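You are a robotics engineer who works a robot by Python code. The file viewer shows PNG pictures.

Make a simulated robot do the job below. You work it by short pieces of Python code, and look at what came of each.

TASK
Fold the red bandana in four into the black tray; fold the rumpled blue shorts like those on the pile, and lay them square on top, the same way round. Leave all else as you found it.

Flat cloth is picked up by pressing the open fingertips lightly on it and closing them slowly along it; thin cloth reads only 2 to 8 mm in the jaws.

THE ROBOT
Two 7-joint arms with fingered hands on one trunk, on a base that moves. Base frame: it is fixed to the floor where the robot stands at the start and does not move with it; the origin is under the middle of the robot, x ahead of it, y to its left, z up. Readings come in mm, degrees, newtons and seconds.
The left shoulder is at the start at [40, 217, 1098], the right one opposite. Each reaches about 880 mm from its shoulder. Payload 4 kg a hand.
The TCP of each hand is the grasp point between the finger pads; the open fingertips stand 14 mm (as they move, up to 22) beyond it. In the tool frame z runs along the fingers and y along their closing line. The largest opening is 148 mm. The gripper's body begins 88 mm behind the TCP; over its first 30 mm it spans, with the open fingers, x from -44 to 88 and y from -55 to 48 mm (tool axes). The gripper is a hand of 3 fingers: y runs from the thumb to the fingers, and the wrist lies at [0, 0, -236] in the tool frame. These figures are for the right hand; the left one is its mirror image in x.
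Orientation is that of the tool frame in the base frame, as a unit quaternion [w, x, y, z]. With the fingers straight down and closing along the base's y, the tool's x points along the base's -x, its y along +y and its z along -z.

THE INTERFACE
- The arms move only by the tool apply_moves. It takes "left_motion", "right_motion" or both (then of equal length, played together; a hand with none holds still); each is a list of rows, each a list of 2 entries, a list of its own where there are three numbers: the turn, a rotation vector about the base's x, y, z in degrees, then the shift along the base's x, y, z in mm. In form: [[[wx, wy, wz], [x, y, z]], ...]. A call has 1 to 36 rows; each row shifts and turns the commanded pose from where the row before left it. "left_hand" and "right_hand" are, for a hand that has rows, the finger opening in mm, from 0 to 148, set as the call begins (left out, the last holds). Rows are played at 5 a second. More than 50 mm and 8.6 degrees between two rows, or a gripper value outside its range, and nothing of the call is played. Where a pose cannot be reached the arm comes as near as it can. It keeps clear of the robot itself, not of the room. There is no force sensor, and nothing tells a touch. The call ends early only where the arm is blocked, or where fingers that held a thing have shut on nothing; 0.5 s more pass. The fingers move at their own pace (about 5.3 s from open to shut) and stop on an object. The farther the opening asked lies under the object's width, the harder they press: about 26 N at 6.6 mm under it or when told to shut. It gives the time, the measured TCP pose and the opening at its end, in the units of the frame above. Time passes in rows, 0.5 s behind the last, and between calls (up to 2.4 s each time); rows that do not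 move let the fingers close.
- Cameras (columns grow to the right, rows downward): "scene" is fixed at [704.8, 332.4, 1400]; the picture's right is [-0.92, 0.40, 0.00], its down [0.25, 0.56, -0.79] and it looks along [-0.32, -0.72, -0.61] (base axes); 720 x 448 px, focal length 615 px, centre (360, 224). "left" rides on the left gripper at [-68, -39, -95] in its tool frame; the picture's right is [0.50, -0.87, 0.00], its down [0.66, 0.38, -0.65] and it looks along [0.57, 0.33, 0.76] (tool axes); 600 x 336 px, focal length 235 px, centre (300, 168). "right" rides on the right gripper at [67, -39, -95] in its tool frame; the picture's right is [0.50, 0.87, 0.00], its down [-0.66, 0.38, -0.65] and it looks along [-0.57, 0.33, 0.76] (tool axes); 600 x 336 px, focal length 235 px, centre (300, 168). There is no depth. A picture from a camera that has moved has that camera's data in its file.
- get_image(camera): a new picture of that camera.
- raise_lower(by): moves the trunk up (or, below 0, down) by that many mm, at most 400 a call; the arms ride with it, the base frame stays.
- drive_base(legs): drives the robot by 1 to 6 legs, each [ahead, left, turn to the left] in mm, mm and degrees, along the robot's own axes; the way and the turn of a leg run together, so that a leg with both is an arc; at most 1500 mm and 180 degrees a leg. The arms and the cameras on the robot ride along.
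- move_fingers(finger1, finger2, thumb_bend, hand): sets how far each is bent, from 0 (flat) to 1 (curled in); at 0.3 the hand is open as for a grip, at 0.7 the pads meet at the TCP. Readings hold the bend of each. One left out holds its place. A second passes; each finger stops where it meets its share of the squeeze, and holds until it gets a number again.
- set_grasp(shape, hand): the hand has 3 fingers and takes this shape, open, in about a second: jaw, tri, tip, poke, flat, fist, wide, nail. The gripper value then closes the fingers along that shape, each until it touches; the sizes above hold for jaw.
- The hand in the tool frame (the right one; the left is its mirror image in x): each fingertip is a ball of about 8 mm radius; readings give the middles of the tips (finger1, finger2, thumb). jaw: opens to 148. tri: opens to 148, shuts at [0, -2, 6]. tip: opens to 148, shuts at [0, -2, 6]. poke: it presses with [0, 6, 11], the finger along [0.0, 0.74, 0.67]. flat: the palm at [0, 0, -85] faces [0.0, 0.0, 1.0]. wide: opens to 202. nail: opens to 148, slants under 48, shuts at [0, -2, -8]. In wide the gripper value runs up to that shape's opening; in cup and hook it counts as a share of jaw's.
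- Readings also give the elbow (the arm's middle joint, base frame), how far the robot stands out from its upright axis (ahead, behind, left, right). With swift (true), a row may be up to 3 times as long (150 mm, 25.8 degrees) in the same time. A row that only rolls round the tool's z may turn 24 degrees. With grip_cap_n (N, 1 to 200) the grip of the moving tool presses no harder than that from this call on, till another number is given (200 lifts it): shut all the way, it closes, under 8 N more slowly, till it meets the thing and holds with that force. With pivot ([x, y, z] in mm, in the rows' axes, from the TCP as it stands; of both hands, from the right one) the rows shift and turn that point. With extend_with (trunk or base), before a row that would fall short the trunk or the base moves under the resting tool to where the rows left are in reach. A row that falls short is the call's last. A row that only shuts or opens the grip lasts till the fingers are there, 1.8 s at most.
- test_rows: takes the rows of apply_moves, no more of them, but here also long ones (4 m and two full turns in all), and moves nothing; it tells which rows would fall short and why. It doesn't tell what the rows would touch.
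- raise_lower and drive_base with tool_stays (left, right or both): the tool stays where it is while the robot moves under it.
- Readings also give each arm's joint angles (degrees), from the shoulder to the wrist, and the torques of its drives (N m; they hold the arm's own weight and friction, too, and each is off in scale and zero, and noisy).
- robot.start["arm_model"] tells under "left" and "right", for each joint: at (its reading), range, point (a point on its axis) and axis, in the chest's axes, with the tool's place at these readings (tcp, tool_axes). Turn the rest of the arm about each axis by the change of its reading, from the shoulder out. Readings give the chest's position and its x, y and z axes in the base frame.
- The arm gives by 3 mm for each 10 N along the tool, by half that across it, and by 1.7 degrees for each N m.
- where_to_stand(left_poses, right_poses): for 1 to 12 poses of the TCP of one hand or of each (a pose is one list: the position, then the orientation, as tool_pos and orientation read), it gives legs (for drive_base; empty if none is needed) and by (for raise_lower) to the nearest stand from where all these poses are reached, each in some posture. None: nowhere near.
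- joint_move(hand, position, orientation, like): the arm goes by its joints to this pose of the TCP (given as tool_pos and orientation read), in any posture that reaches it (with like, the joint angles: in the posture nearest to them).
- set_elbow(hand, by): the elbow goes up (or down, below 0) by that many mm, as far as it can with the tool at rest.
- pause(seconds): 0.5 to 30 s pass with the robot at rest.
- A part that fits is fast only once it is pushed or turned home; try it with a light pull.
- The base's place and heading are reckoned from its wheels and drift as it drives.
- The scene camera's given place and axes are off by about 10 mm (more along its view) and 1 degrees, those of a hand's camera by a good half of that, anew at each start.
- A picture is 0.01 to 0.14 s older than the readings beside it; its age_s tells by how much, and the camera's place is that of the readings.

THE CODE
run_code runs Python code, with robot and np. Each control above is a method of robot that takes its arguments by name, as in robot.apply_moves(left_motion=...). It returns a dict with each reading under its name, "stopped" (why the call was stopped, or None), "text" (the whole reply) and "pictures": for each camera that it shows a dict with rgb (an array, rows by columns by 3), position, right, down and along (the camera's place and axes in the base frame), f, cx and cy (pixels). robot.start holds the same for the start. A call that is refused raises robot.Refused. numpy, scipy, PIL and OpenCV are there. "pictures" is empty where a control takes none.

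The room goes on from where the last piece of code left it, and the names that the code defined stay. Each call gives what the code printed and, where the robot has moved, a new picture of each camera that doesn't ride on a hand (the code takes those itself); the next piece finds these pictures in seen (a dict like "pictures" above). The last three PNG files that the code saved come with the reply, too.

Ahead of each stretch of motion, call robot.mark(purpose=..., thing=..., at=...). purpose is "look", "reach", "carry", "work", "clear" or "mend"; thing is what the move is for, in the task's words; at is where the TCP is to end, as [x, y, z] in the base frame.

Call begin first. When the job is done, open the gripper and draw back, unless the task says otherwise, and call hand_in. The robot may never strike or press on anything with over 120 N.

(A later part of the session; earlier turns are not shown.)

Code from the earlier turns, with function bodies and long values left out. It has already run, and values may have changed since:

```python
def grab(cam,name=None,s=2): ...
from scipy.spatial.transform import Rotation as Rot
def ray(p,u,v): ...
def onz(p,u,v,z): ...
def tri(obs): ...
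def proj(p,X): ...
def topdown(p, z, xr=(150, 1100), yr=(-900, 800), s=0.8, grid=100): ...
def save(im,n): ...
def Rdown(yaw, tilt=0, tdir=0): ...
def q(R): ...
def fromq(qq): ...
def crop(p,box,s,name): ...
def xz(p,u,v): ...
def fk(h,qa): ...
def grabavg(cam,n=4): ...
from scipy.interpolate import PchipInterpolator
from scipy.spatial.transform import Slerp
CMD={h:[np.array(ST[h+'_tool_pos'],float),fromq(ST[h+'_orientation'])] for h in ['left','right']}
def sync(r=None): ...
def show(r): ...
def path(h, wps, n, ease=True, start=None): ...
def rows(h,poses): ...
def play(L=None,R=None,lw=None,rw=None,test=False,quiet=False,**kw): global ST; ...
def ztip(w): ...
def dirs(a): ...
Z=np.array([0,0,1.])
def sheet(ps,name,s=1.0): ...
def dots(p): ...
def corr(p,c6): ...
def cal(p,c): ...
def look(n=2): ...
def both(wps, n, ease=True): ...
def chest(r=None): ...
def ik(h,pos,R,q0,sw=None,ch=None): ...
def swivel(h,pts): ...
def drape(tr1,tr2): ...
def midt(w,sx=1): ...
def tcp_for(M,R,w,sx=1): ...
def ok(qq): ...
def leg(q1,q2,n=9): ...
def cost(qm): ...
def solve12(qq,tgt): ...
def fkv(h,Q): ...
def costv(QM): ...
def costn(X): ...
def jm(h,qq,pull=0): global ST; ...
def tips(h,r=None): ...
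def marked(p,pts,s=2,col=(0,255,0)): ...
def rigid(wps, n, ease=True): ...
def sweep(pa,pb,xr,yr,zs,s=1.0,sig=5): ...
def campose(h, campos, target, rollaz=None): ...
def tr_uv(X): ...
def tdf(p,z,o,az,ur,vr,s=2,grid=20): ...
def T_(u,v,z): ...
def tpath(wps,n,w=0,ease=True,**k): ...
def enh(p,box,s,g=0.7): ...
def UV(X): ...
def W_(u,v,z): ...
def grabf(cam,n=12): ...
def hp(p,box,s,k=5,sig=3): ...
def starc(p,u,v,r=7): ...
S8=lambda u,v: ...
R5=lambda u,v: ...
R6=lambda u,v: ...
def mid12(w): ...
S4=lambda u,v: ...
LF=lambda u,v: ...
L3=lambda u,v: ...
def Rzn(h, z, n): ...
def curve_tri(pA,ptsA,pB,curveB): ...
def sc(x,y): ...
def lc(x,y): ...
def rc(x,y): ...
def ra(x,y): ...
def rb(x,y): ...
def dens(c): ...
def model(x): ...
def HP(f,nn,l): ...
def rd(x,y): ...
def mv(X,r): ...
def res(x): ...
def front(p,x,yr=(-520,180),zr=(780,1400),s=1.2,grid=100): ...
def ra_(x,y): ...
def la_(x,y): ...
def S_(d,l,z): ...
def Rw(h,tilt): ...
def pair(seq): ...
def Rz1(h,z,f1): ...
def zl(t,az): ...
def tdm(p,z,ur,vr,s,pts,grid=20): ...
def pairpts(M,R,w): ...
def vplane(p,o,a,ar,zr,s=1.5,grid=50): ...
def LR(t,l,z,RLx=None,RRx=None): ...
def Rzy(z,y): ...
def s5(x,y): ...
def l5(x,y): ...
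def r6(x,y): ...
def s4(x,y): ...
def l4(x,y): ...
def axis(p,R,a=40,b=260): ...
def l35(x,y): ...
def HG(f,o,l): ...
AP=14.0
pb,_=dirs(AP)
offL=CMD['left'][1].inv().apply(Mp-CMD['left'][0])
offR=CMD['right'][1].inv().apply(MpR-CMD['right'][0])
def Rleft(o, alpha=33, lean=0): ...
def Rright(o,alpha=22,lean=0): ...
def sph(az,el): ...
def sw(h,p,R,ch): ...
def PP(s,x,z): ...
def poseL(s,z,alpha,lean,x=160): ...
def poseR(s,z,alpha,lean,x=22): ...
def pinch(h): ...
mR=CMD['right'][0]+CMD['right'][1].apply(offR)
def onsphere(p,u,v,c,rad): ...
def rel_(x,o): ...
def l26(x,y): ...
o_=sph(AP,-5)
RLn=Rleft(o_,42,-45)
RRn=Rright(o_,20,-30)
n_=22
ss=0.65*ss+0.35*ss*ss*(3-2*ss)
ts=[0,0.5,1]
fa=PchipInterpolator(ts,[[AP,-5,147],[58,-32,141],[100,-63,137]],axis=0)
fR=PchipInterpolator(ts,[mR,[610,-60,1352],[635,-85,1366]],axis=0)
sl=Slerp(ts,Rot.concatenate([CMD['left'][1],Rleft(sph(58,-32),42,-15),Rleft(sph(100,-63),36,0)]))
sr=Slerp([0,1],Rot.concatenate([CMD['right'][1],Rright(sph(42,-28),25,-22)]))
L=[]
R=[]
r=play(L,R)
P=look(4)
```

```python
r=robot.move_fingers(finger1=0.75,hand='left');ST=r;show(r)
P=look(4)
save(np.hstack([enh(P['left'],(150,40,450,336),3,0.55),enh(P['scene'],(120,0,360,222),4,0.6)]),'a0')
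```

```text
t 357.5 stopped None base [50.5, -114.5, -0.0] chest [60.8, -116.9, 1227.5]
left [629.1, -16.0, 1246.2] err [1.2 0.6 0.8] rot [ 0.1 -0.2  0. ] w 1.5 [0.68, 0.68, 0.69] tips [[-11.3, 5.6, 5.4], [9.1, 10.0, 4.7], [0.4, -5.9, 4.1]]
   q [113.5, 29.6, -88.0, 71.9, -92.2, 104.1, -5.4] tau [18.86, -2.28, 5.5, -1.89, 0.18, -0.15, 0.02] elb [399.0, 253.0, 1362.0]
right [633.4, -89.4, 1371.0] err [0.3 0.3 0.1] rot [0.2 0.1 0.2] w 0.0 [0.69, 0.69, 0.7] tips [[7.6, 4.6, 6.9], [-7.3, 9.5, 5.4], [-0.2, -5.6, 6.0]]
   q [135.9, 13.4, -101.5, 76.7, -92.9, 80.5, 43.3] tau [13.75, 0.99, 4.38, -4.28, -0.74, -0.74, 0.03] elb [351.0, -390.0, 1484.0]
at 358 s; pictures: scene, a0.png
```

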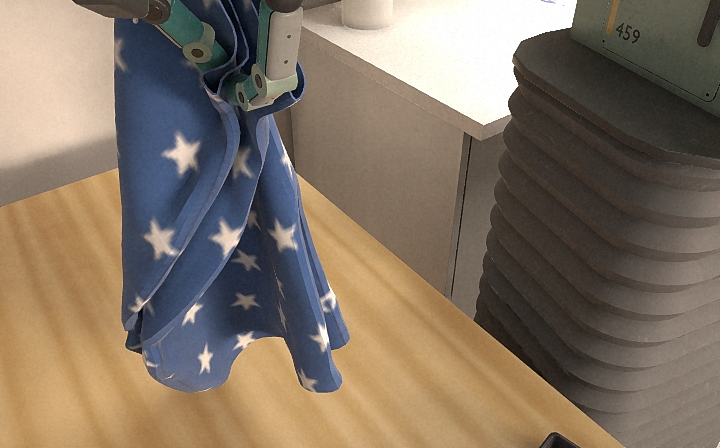

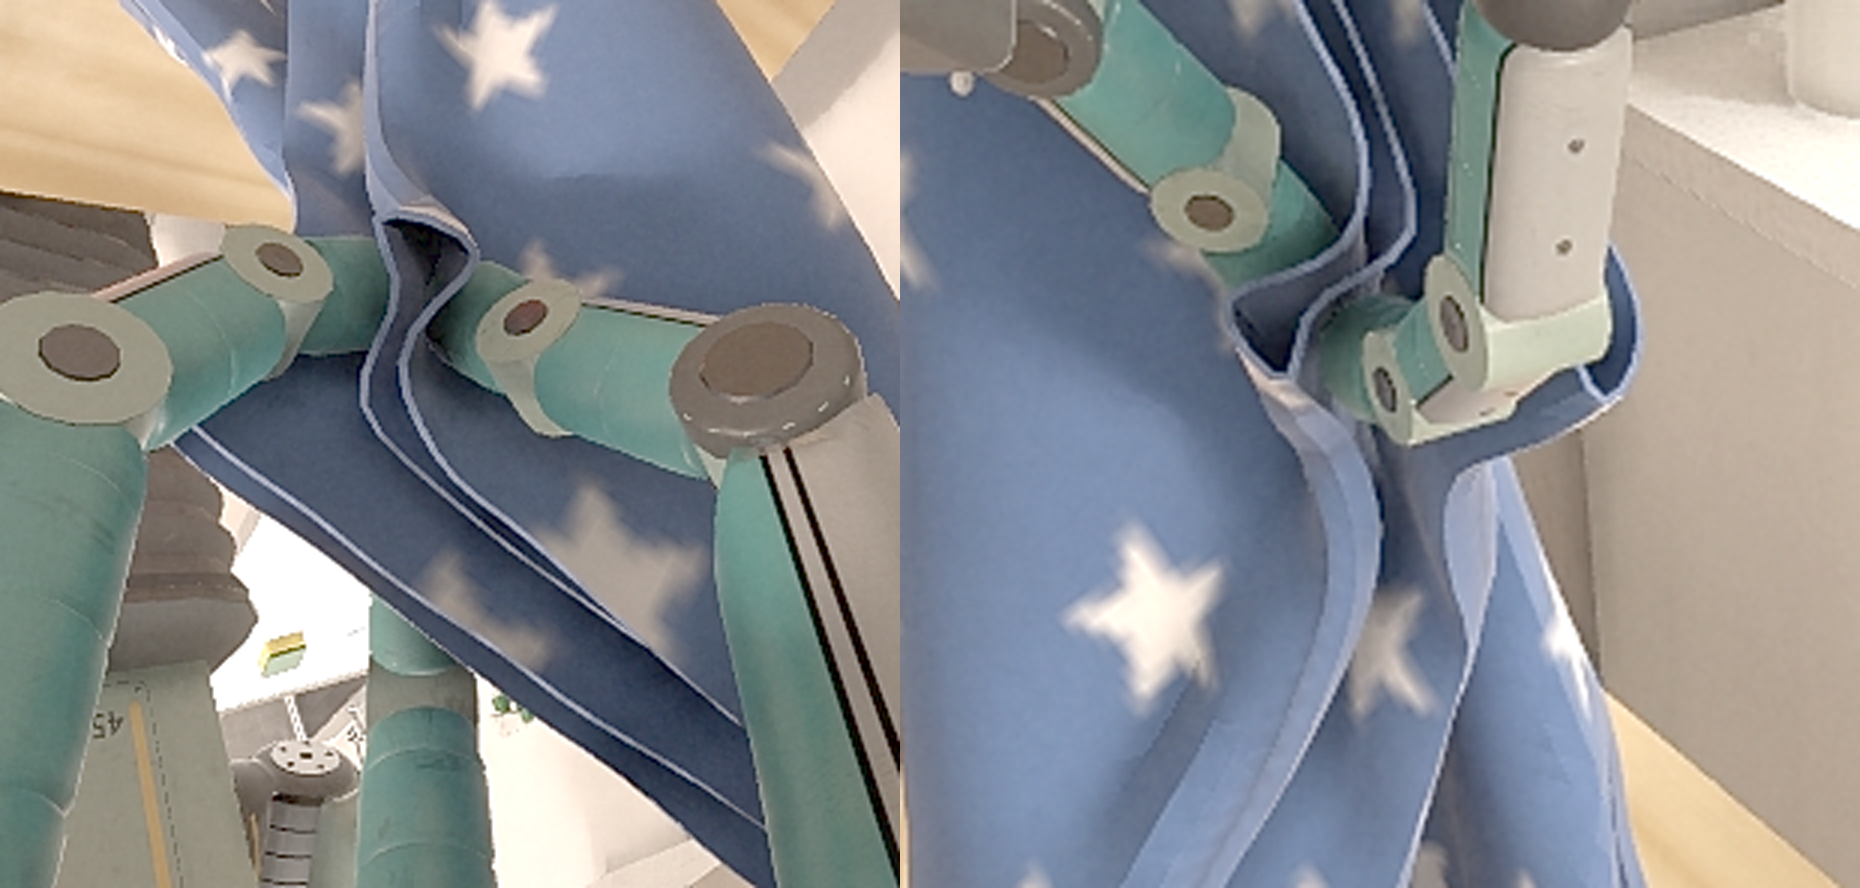

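```python
P0=P
r=robot.move_fingers(finger2=0.63,hand='left');ST=r;show(r)
P=look(4)
save(np.hstack([enh(P['left'],(150,40,450,336),3,0.55),enh(P['scene'],(120,0,360,222),4,0.6)]),'a0')
```

```text
t 358.6 stopped None base [50.5, -114.5, -0.0] chest [60.8, -116.9, 1227.5]
left [629.1, -15.9, 1246.2] err [1.2 0.7 0.8] rot [ 0.1 -0.2  0. ] w 0.8 [0.68, 0.63, 0.7] tips [[-10.2, 7.3, 5.3], [17.8, 10.7, 5.6], [0.4, -4.1, 2.7]]
   q [113.5, 29.6, -88.0, 71.9, -92.2, 104.1, -5.4] tau [18.88, -2.33, 5.48, -2.06, 0.18, -0.15, 0.01] elb [399.0, 253.0, 1362.0]
right [633.4, -89.4, 1371.0] err [0.3 0.3 0.1] rot [0.2 0.1 0.2] w 0.0 [0.69, 0.69, 0.7] tips [[7.6, 4.6, 6.9], [-7.3, 9.5, 5.4], [-0.2, -5.6, 6.0]]
   q [135.9, 13.4, -101.5, 76.7, -92.9, 80.5, 43.3] tau [13.68, 1.08, 4.42, -4.27, -0.72, -0.73, 0.02] elb [351.0, -390.0, 1484.0]
at 359 s; pictures: scene, a0.png
```

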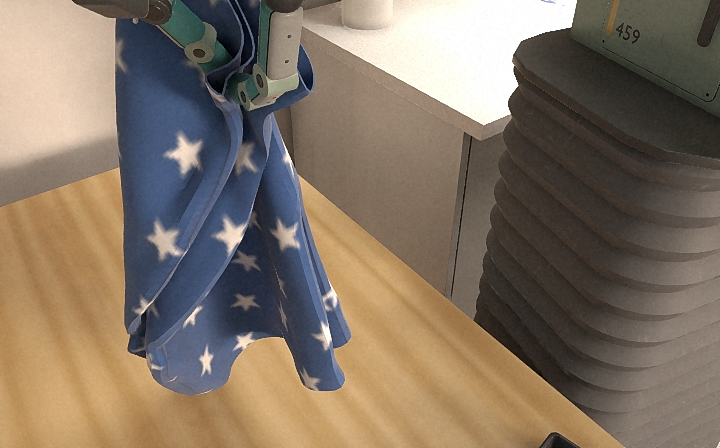

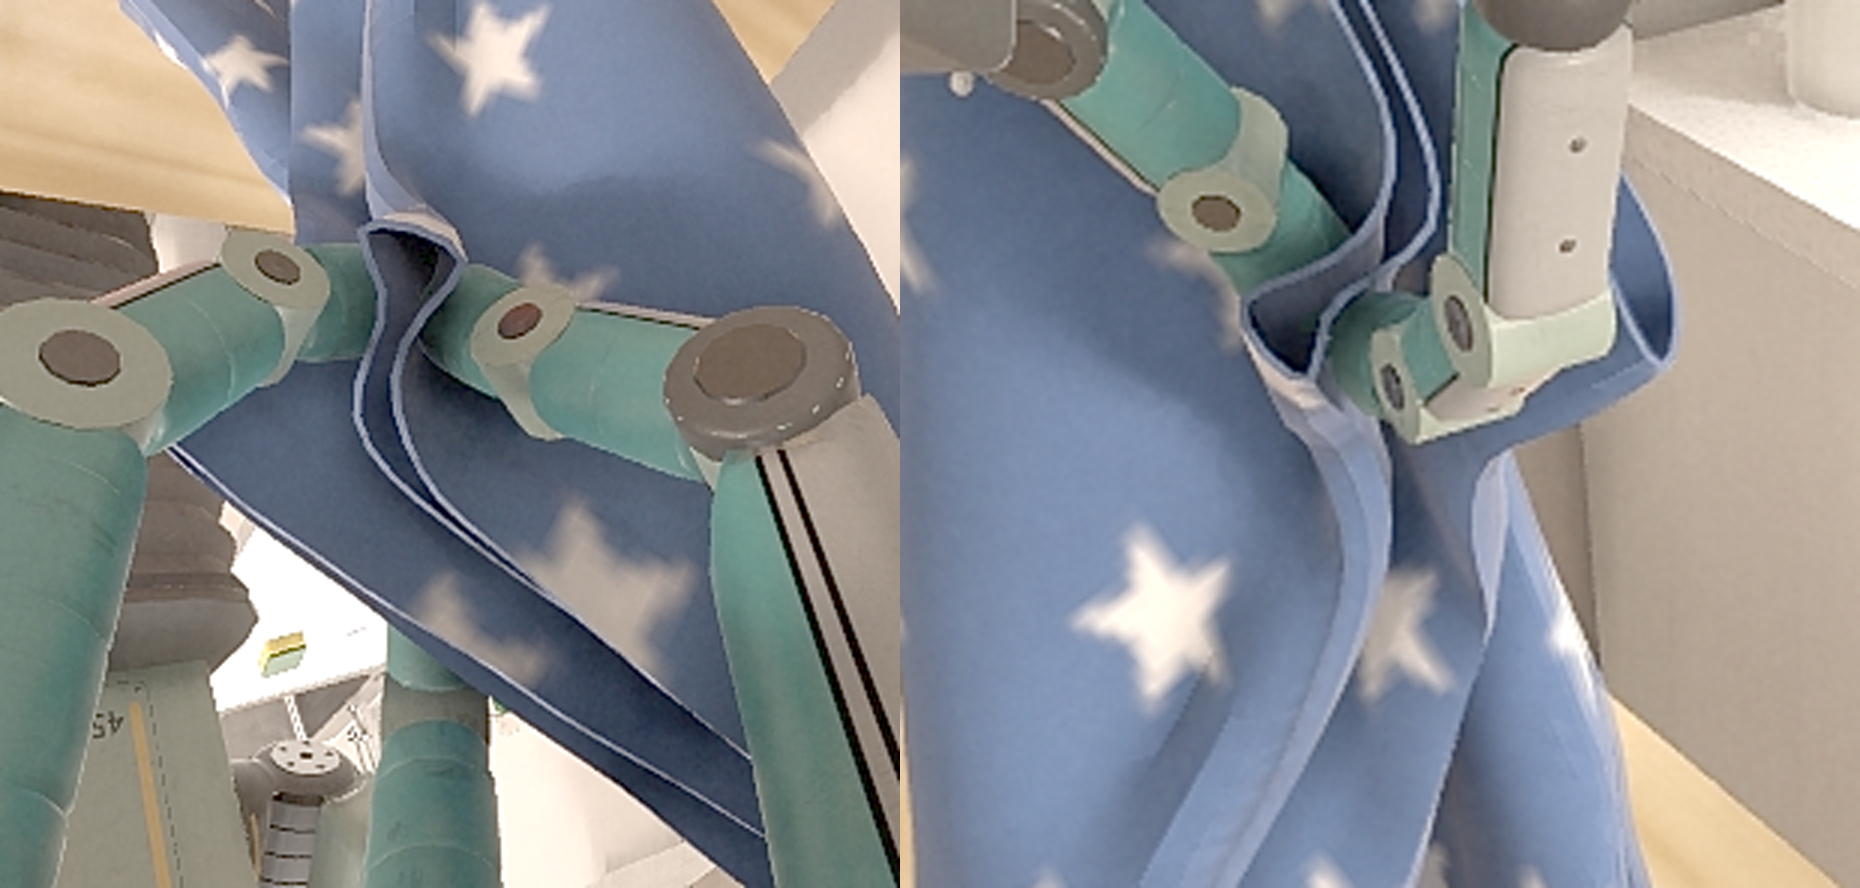

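```python
Pa0=P
mR=CMD['right'][0]+CMD['right'][1].apply(offR)
def Lat(az,el,dist,alpha=36,lean=0): R_=Rleft(sph(az,el),alpha,lean);return mR+dist*sph(az,el)-R_.apply(offL),R_
p_,R_=Lat(97,-54,139)
r=play(path('left',[(1,p_,R_)],4),None)
P=look(4)
save(np.hstack([enh(P['left'],(150,40,450,336),3,0.55),enh(P['scene'],(120,0,360,222),4,0.6)]),'a0')
```

```text
t 360.4 stopped None base [50.5, -114.5, -0.0] chest [60.7, -117.2, 1227.6]
left [630.3, 2.5, 1257.2] err [ 1.2 -0.2  1.2] rot [-0.3  0.   0.2] w 0.8 [0.68, 0.63, 0.7] tips [[-10.2, 7.3, 5.3], [17.8, 10.7, 5.6], [0.4, -4.1, 2.7]]
   q [118.8, 24.8, -95.5, 63.7, -94.9, 114.4, -17.7] tau [19.65, -2.39, 4.64, -2.79, 0.05, 0.04, -0.03] elb [397.0, 225.0, 1392.0]
right [633.3, -89.7, 1371.1] err [ 0.2 -0.   0.2] rot [0.1 0.  0.2] w 0.0 [0.69, 0.69, 0.7] tips [[7.6, 4.6, 6.9], [-7.3, 9.5, 5.4], [-0.2, -5.6, 6.0]]
   q [135.9, 13.4, -101.5, 76.7, -92.9, 80.5, 43.3] tau [13.44, 1.06, 4.38, -4.24, -0.71, -0.74, 0.01] elb [351.0, -390.0, 1484.0]
at 362 s; pictures: scene, a0.png
```

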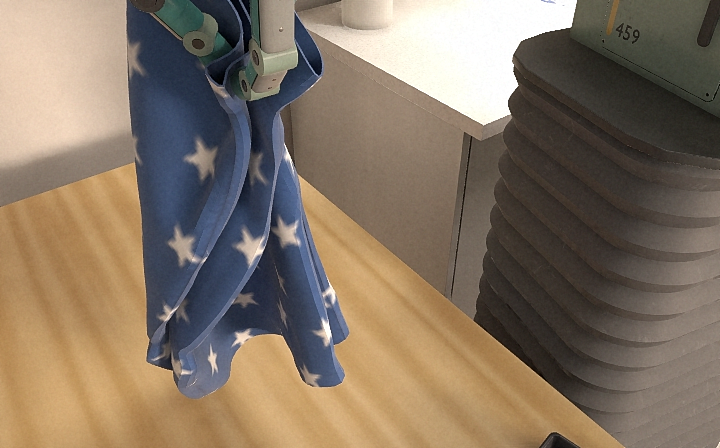

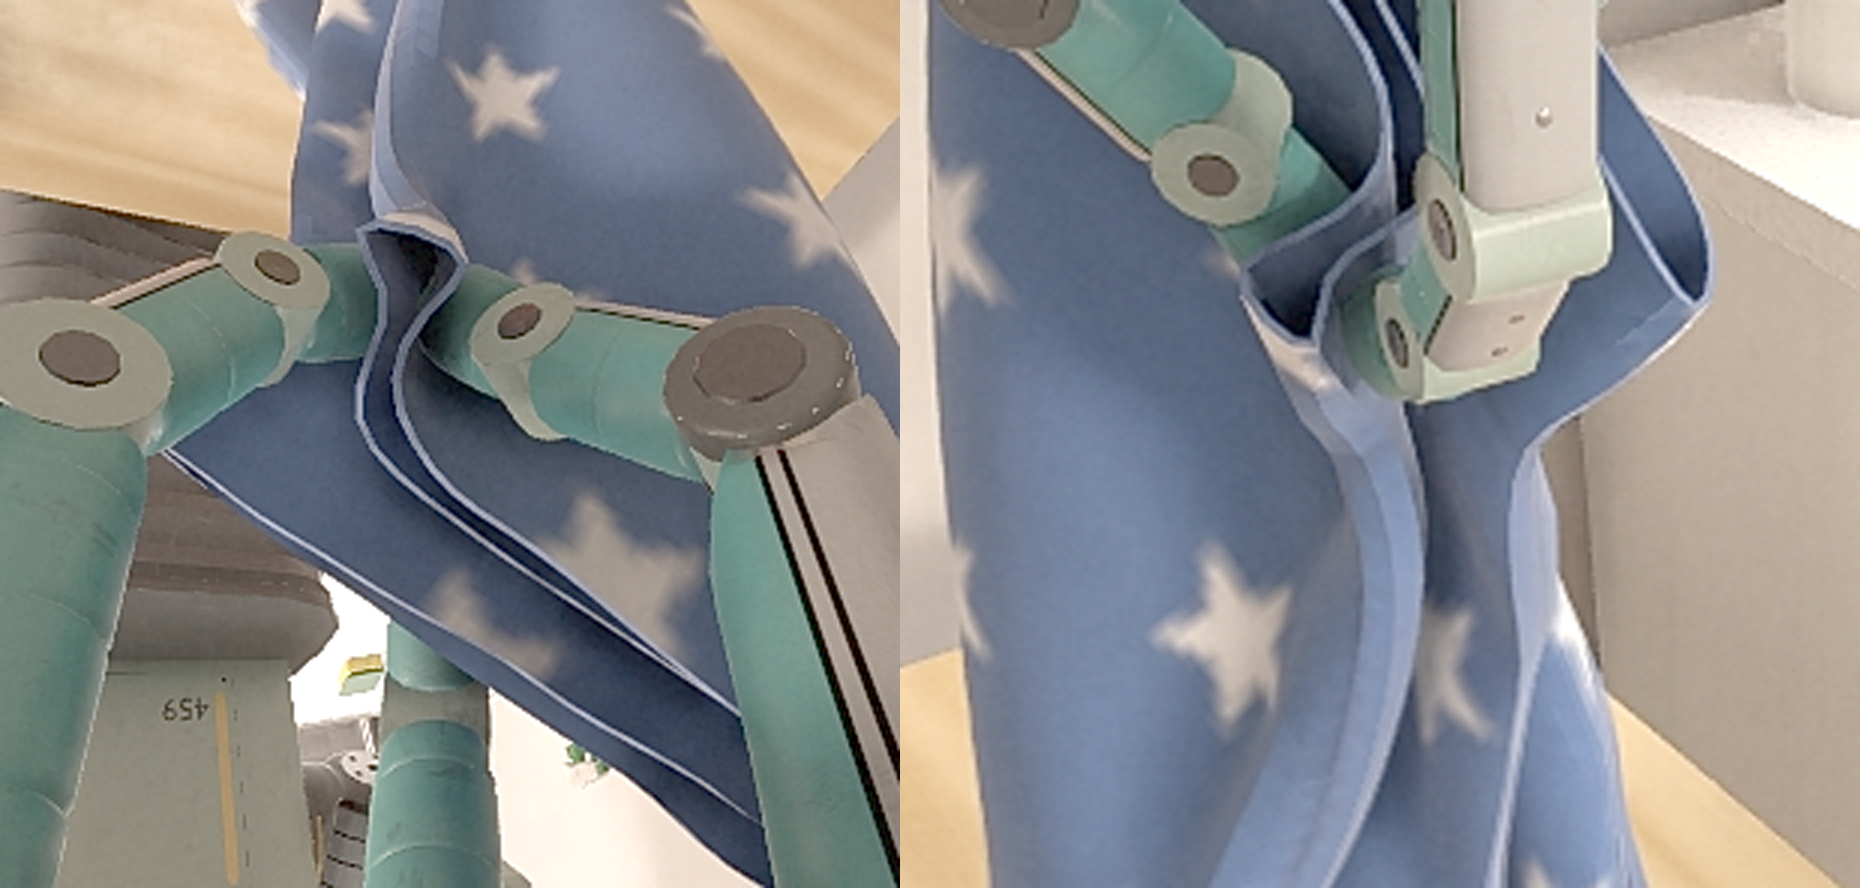

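```python
import inspect
P=look(3)
save(enh(P['left'],(150,40,450,336),3,0.55),'a')
save(enh(P['scene'],(100,0,420,260),3,0.6),'b')
save(enh(P['right'],(0,0,600,336),2,0.6),'c')
show(ST)
```

```text
t 360.4 stopped None base [50.5, -114.5, -0.0] chest [60.7, -117.2, 1227.6]
left [630.3, 2.5, 1257.2] err [ 1.2 -0.2  1.2] rot [-0.3  0.   0.2] w 0.8 [0.68, 0.63, 0.7] tips [[-10.2, 7.3, 5.3], [17.8, 10.7, 5.6], [0.4, -4.1, 2.7]]
   q [118.8, 24.8, -95.5, 63.7, -94.9, 114.4, -17.7] tau [19.65, -2.39, 4.64, -2.79, 0.05, 0.04, -0.03] elb [397.0, 225.0, 1392.0]
right [633.3, -89.7, 1371.1] err [ 0.2 -0.   0.2] rot [0.1 0.  0.2] w 0.0 [0.69, 0.69, 0.7] tips [[7.6, 4.6, 6.9], [-7.3, 9.5, 5.4], [-0.2, -5.6, 6.0]]
   q [135.9, 13.4, -101.5, 76.7, -92.9, 80.5, 43.3] tau [13.44, 1.06, 4.38, -4.24, -0.71, -0.74, 0.01] elb [351.0, -390.0, 1484.0]
at 362 s; pictures: a.png, b.png, c.png
```

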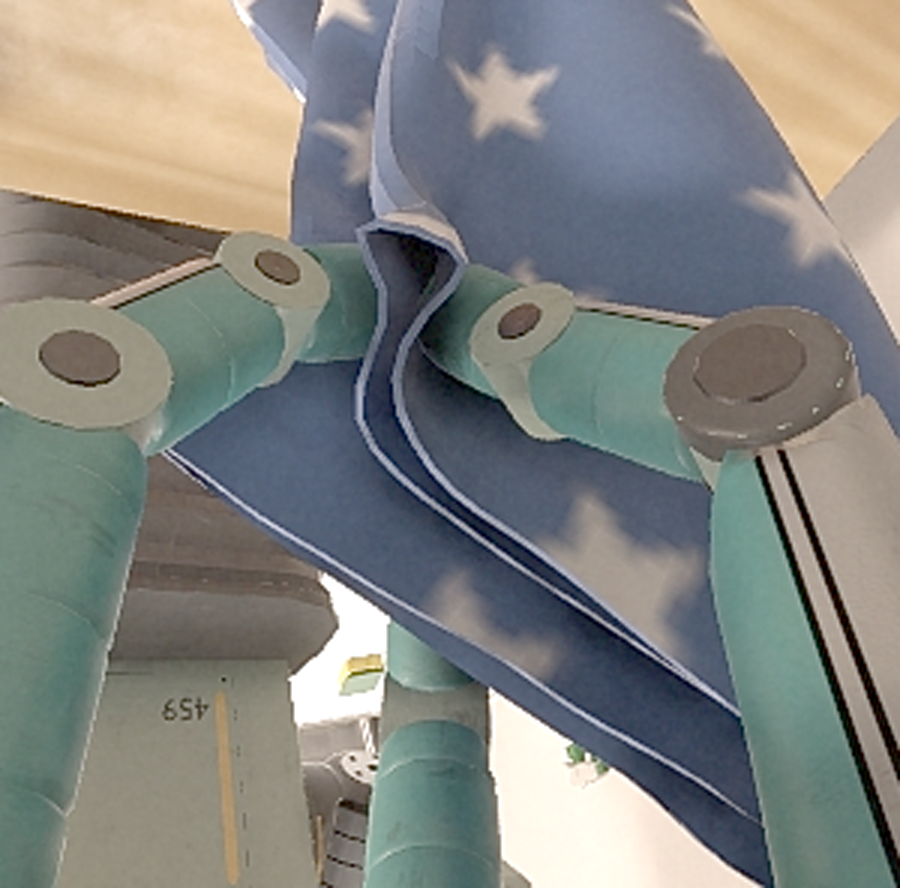

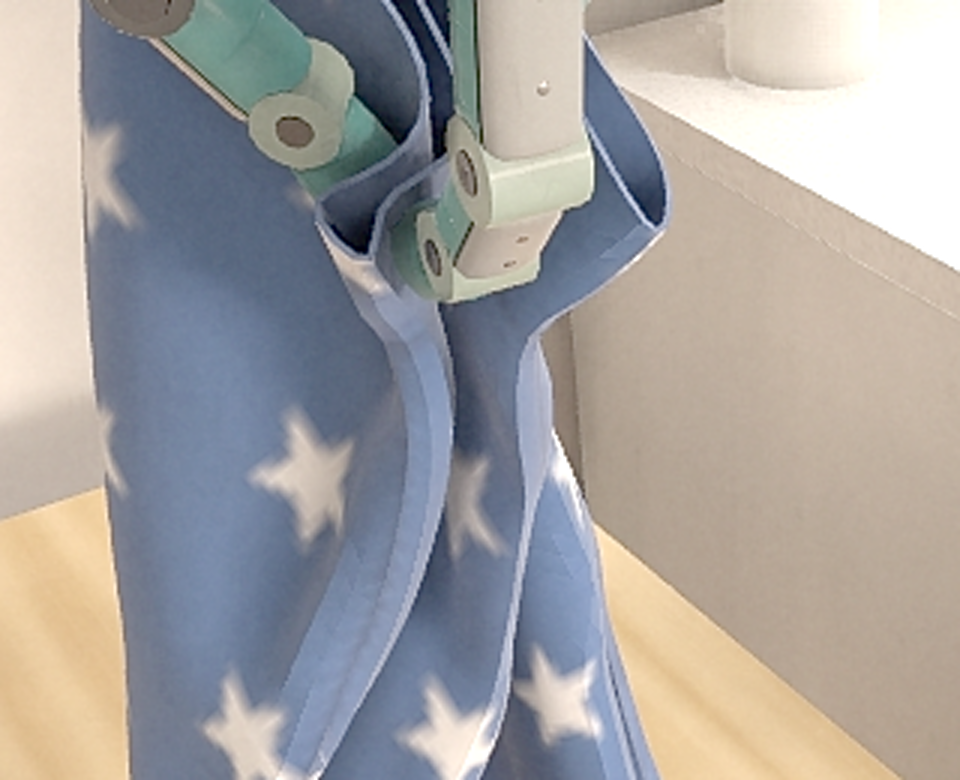

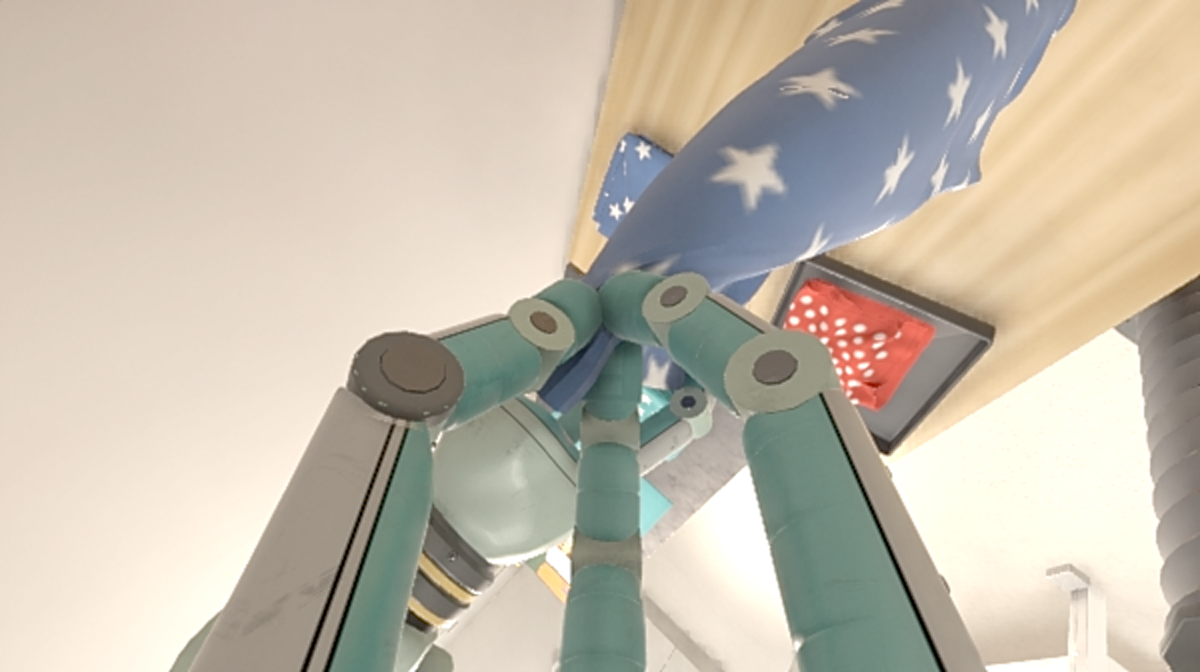

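```python
robot.mark(purpose='mend',thing='blue shorts',at=[630,2,1257])
Pa=P
ST=robot.move_fingers(finger2=0.59,hand='left')
show(ST)
P=look(3)
save(np.hstack([enh(Pa['left'],(150,40,450,336),2.5,0.55),enh(P['left'],(150,40,450,336),2.5,0.55)]),'a')
save(np.hstack([enh(Pa['scene'],(120,0,360,222),3,0.6),enh(P['scene'],(120,0,360,222),3,0.6)]),'b')
```

```text
t 363.3 stopped None base [50.5, -114.5, -0.0] chest [60.8, -117.0, 1227.5]
left [630.4, 2.7, 1257.1] err [ 1.3 -0.   1.1] rot [-0.2  0.1  0.1] w 0.8 [0.68, 0.59, 0.7] tips [[-10.2, 7.3, 5.3], [23.9, 14.4, 5.9], [0.4, -4.1, 2.7]]
   q [118.8, 24.8, -95.6, 63.7, -95.0, 114.4, -17.7] tau [19.1, -2.24, 4.97, -2.51, 0.16, -0.05, 0.01] elb [397.0, 225.0, 1392.0]
right [633.4, -89.5, 1371.0] err [0.3 0.2 0.1] rot [0.2 0.1 0.2] w 0.0 [0.69, 0.69, 0.7] tips [[7.6, 4.6, 6.9], [-7.3, 9.5, 5.4], [-0.2, -5.6, 6.0]]
   q [135.9, 13.4, -101.5, 76.7, -92.9, 80.5, 43.3] tau [13.66, 0.96, 4.36, -4.28, -0.75, -0.72, 0.03] elb [351.0, -390.0, 1484.0]
at 364 s; pictures: scene, a.png, b.png
```

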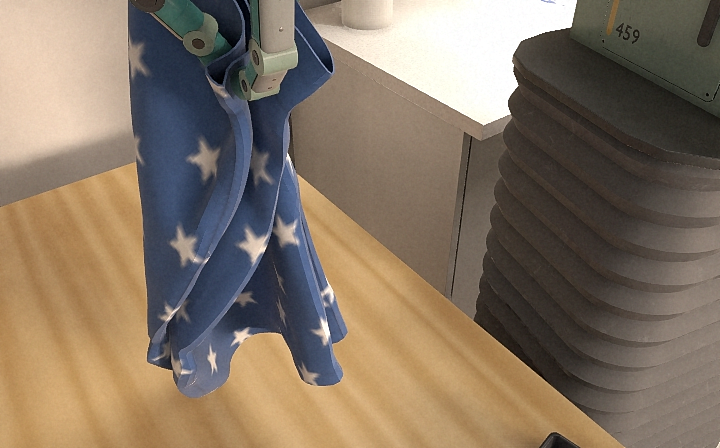

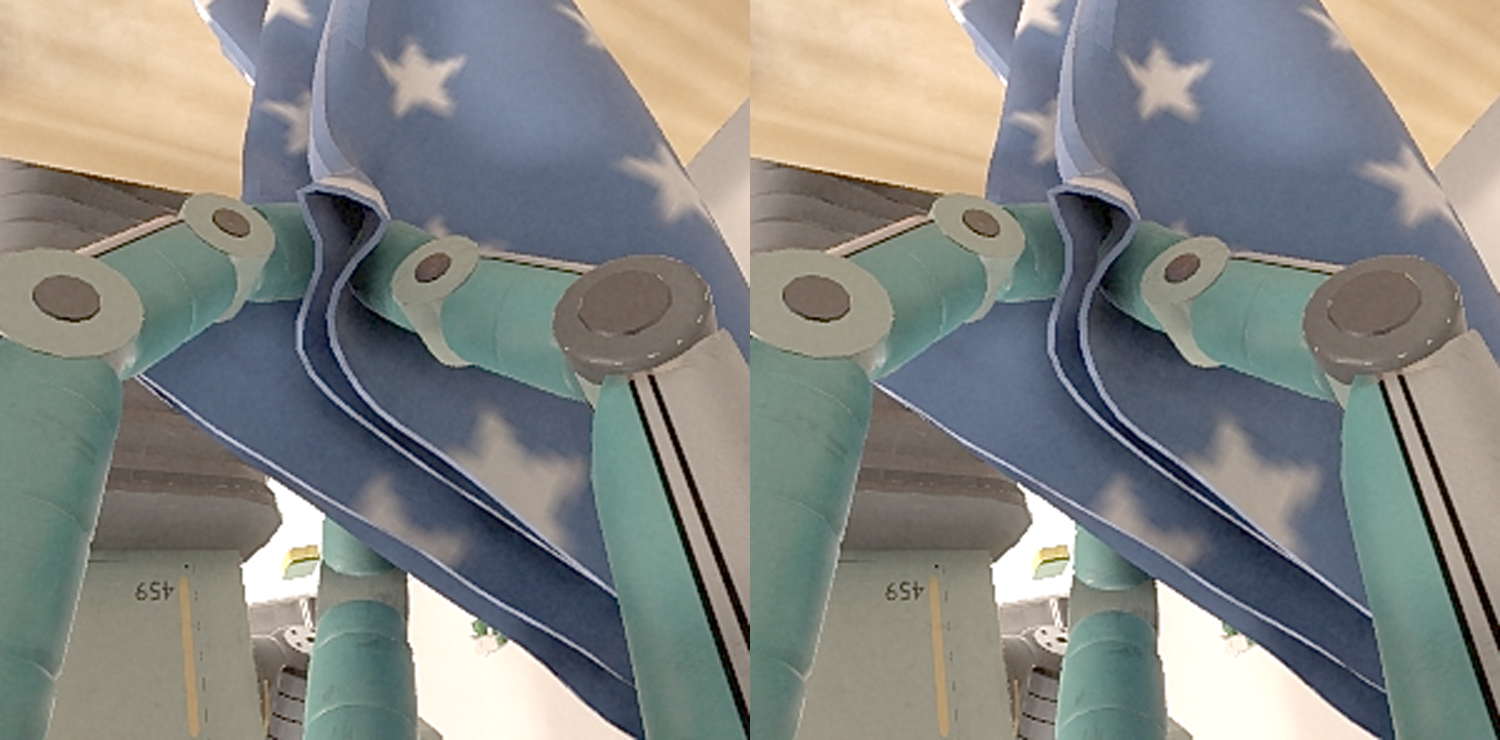

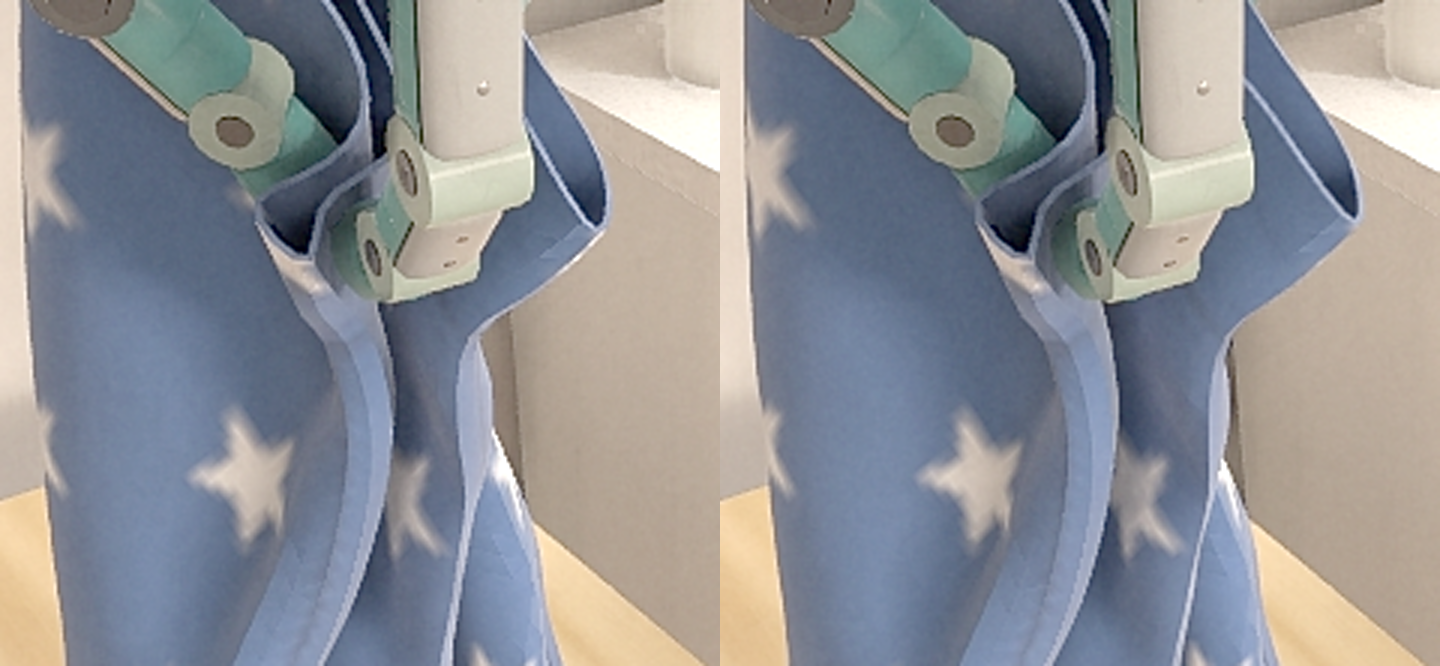

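```python
Pa=P
p1,R1=Lat(95,-45,139)
robot.mark(purpose='mend',thing='blue shorts',at=list(p1.round()))
print(sw('left',p1,R1,ST['chest position']))
L=path('left',[(1,p1,R1)],4)
play(L=L)
P=look(3)
save(np.hstack([enh(Pa['left'],(150,40,450,336),2.5,0.55),enh(P['left'],(150,40,450,336),2.5,0.55)]),'a')
save(np.hstack([enh(Pa['scene'],(120,0,360,222),3,0.6),enh(P['scene'],(120,0,360,222),3,0.6)]),'b')
```

```text
601.1650806203752
t 364.8 stopped None base [50.5, -114.5, -0.0] chest [60.7, -117.4, 1227.5]
left [632.1, 17.7, 1271.8] err [ 1.3 -1.3  0.7] rot [-0.3 -0.1 -0.1] w 0.8 [0.68, 0.59, 0.7] tips [[-10.2, 7.3, 5.3], [23.9, 14.4, 5.9], [0.4, -4.1, 2.7]]
   q [123.6, 19.1, -104.0, 55.7, -98.4, 123.5, -30.0] tau [19.59, -2.03, 3.86, -3.27, -0.01, 0.12, -0.06] elb [394.0, 191.0, 1419.0]
right [633.3, -89.9, 1371.1] err [ 0.2 -0.2  0.2] rot [0.2 0.  0.2] w 0.0 [0.69, 0.69, 0.7] tips [[7.6, 4.6, 6.9], [-7.3, 9.5, 5.4], [-0.2, -5.6, 6.0]]
   q [135.9, 13.4, -101.5, 76.7, -92.9, 80.5, 43.3] tau [13.45, 1.14, 4.26, -4.25, -0.74, -0.72, 0.02] elb [351.0, -390.0, 1484.0]
at 367 s; pictures: scene, a.png, b.png
```

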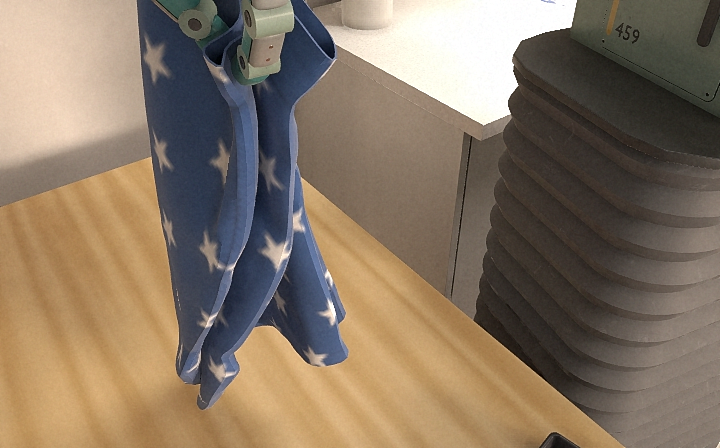

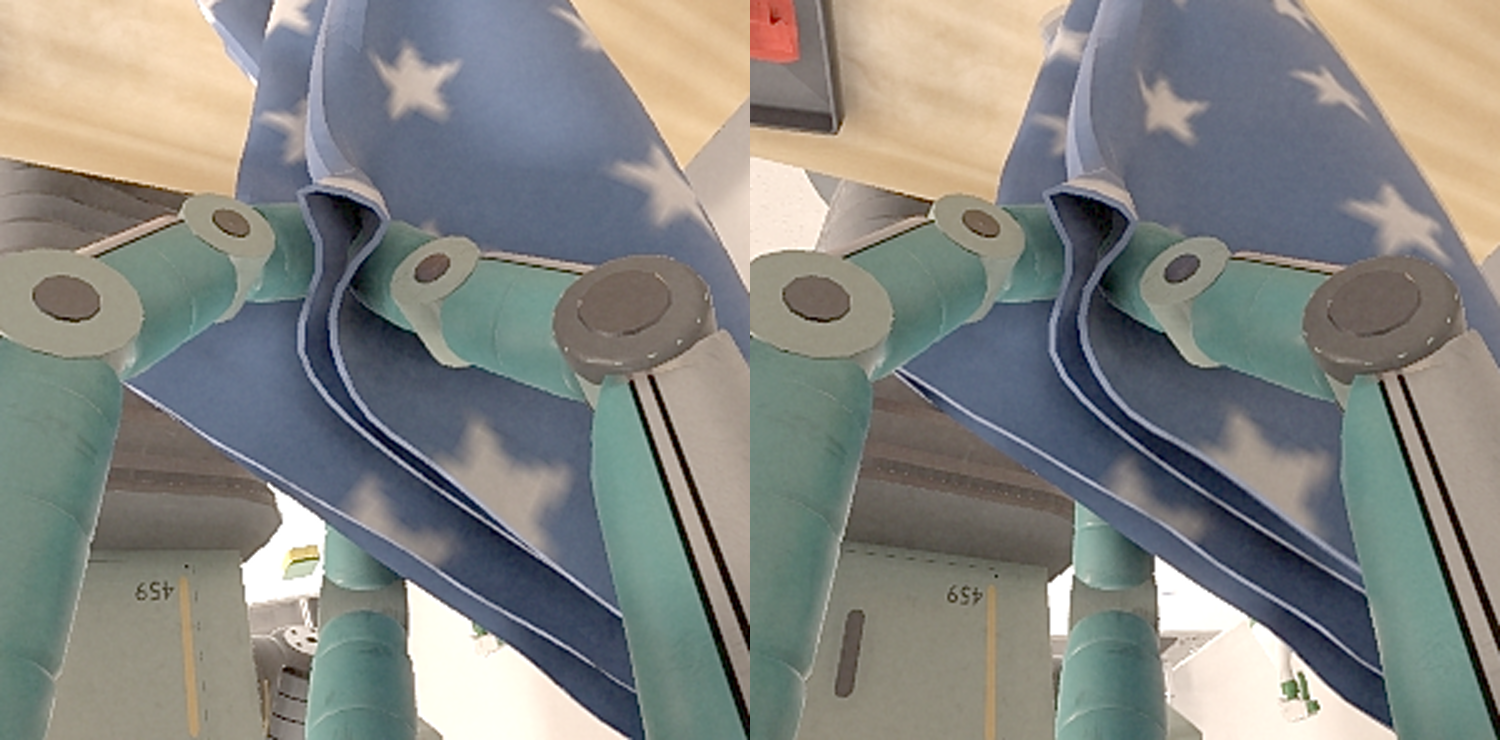

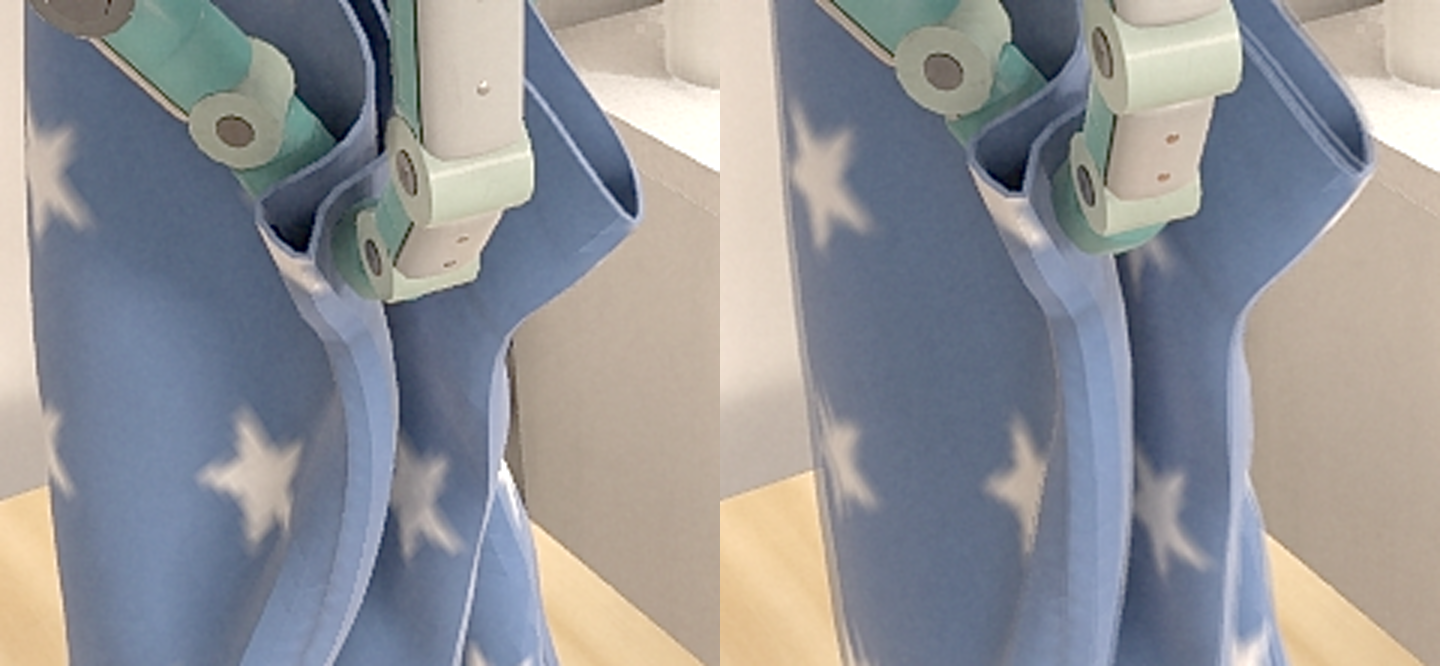

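```python
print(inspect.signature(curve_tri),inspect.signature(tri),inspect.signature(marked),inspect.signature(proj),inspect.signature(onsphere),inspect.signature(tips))
P=look(3)
save(enh(P['left'],(100,80,400,336),4,0.55),'a')
save(enh(P['scene'],(190,0,350,140),7,0.6),'b')
Rl=fromq(ST['left_orientation']);pl=np.array(ST['left_tool_pos'])
for n,t in zip(['f1','f2','th'],ST['left_fingertips']):
    w=pl+Rl.apply(t);print(n,w.round(),np.round(proj(P['scene'],w)),np.round(proj(P['left'],w)))
```

```text
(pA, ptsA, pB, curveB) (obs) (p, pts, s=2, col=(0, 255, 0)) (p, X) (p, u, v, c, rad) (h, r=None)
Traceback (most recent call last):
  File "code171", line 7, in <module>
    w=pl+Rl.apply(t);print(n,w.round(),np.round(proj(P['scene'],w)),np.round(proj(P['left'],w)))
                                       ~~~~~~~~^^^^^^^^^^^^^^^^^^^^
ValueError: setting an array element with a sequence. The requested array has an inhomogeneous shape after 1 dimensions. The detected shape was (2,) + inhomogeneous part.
at 367 s; pictures: a.png, b.png
```

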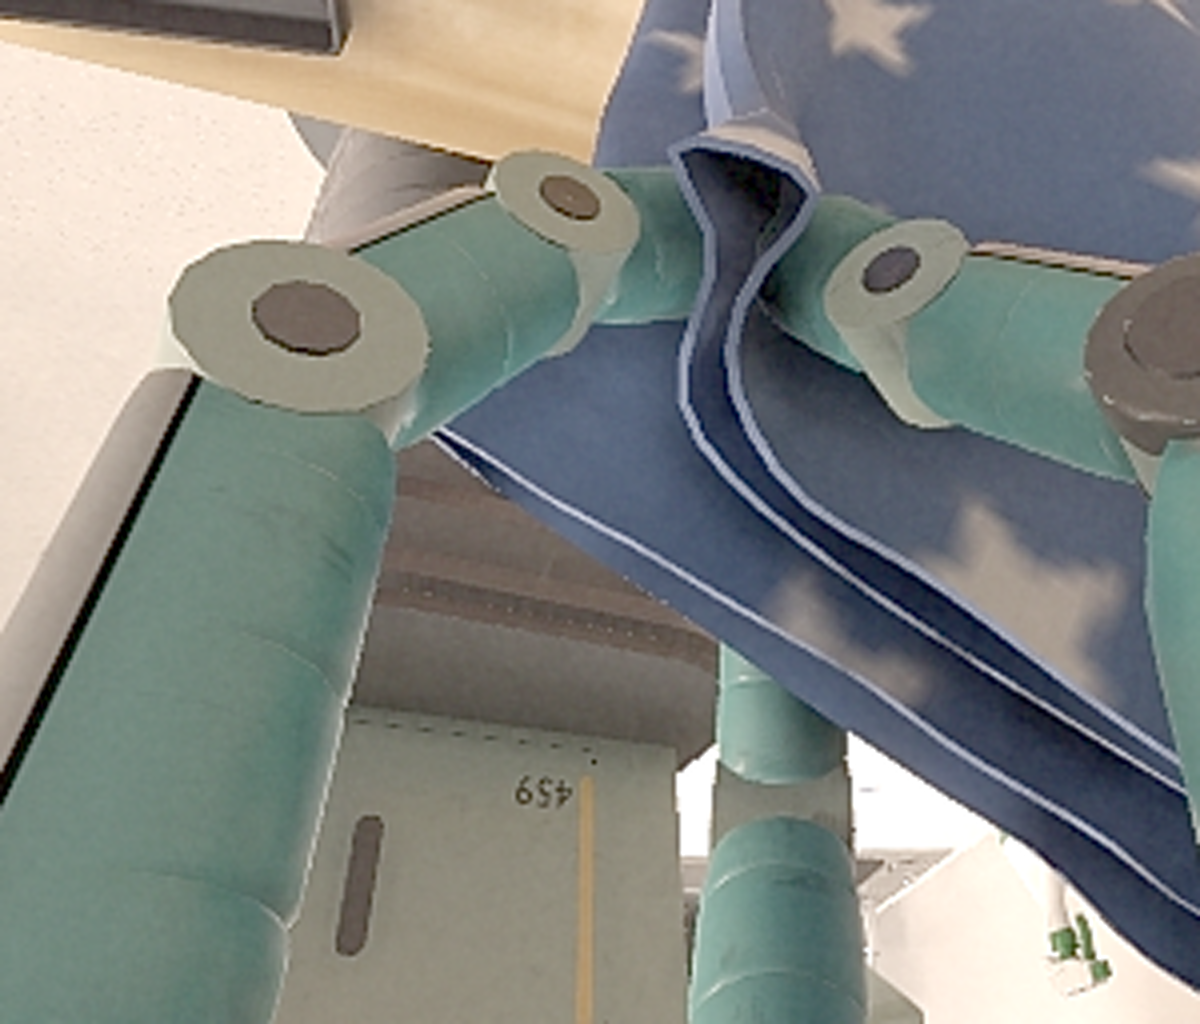

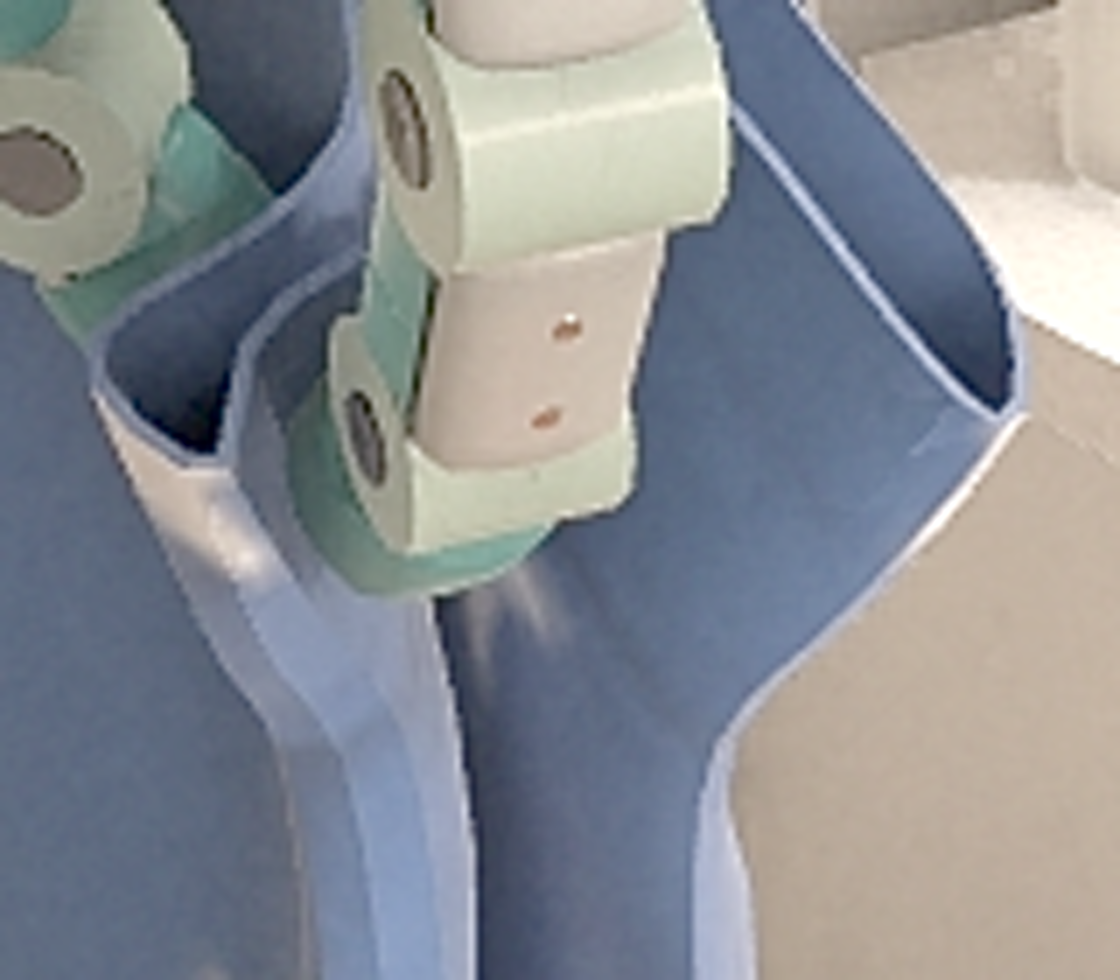

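```python
for n,t in zip(['f1','f2','th'],ST['left_fingertips']):
    w=pl+Rl.apply(t);print(n,w.round(),proj(P['scene'],w),proj(P['left'],w))
Lc=[(100+x/4,80+y/4) for x,y in [(300,345),(440,432),(520,485),(620,540),(720,595),(800,645),(870,690),(950,750),(1020,795),(1100,840),(1200,915)]]
Sc=[(190+x/7,y/7) for x,y in [(995,418),(940,365),(880,295),(820,210),(740,115)]]
res=curve_tri(P['scene'],Sc,P['left'],Lc)
print(res)
```

```text
f1 [ 630.   29. 1265.] (array([253.18844848,  59.54530205]), np.float64(316.6232110677919)) (array([273.98969941, 141.69284435]), np.float64(119.40989893451027))
f2 [6.090e+02 1.000e+00 1.268e+03] (array([275.74024918,  28.75976967]), np.float64(340.92616578150927)) (array([295.4295314 , 186.66720077]), np.float64(141.77070458467847))
th [ 636.   15. 1270.] (array([234.31747687,  42.26691829]), np.float64(321.6950557305245)) (array([303.76273563, 150.69472788]), np.float64(119.84280327288117))
[332.  60.] (array([ 599.9,   64.5, 1273.6]), [0.0, 0.0]) [178. 168.]
[324.  52.] (array([ 603.4,   63.2, 1277.4]), [0.0, 0.0]) [181. 170.]
[316.  42.] (array([ 606.3,   59.9, 1281.5]), [0.0, 0.0]) [189. 175.]
[307.  30.] (array([ 608.4,   54.2, 1285.7]), [0.0, 0.0]) [202. 183.]
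[296.  16.] (array([ 612.2,   49.5, 1291.2]), [0.0, 0.0]) [215. 191.]
[((array([ 599.9,   64.5, 1273.6]), [0.0, 0.0]), array([177.63157895, 167.88533835])), ((array([ 603.4,   63.2, 1277.4]), [0.0, 0.0]), array([181.14035088, 170.06578947])), ((array([ 606.3,   59.9, 1281.5]), [0.0, 0.0]), array([189.03508772, 174.97180451])), ((array([ 608.4,   54.2, 1285.7]), [0.0, 0.0]), array([202.19298246, 183.14849624])), ((array([ 612.2,   49.5, 1291.2]), [0.0, 0.0]), array([214.56140351, 191.02192982]))]
at 367 s; pictures: none, as the robot has not moved
```

```python
Pa=P
p1,R1=Lat(90,-35,139,alpha=38)
robot.mark(purpose='mend',thing='blue shorts',at=list(p1.round()))
print(sw('left',p1,R1,ST['chest position']))
L=path('left',[(1,p1,R1)],4)
play(L=L)
P=look(3)
save(np.hstack([enh(Pa['left'],(150,40,450,336),2.5,0.55),enh(P['left'],(150,40,450,336),2.5,0.55)]),'a')
save(np.hstack([enh(Pa['scene'],(120,0,360,222),3,0.6),enh(P['scene'],(120,0,360,222),3,0.6)]),'b')
```

```text
625.8950772023492
t 368.8 stopped None base [50.5, -114.5, -0.0] chest [60.8, -117.4, 1227.6]
left [640.2, 33.1, 1290.9] err [ 0.3 -0.6  0.2] rot [ 0.1  0.1 -0.1] w 0.8 [0.68, 0.59, 0.7] tips [[-9.8, 7.6, 5.2], [23.9, 14.4, 5.9], [0.4, -4.1, 2.7]]
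   q [127.7, 9.0, -117.6, 42.5, -103.6, 134.7, -51.5] tau [19.93, -0.05, 2.99, -3.64, -0.03, -0.12, 0.05] elb [392.0, 129.0, 1441.0]
right [633.3, -90.0, 1371.1] err [ 0.2 -0.3  0.2] rot [0.2 0.  0.2] w 0.0 [0.69, 0.69, 0.7] tips [[7.6, 4.6, 6.9], [-7.3, 9.5, 5.4], [-0.2, -5.6, 6.0]]
   q [135.9, 13.4, -101.5, 76.8, -92.9, 80.5, 43.3] tau [13.54, 1.2, 4.22, -4.23, -0.74, -0.68, 0.03] elb [351.0, -390.0, 1484.0]
at 371 s; pictures: scene, a.png, b.png
```

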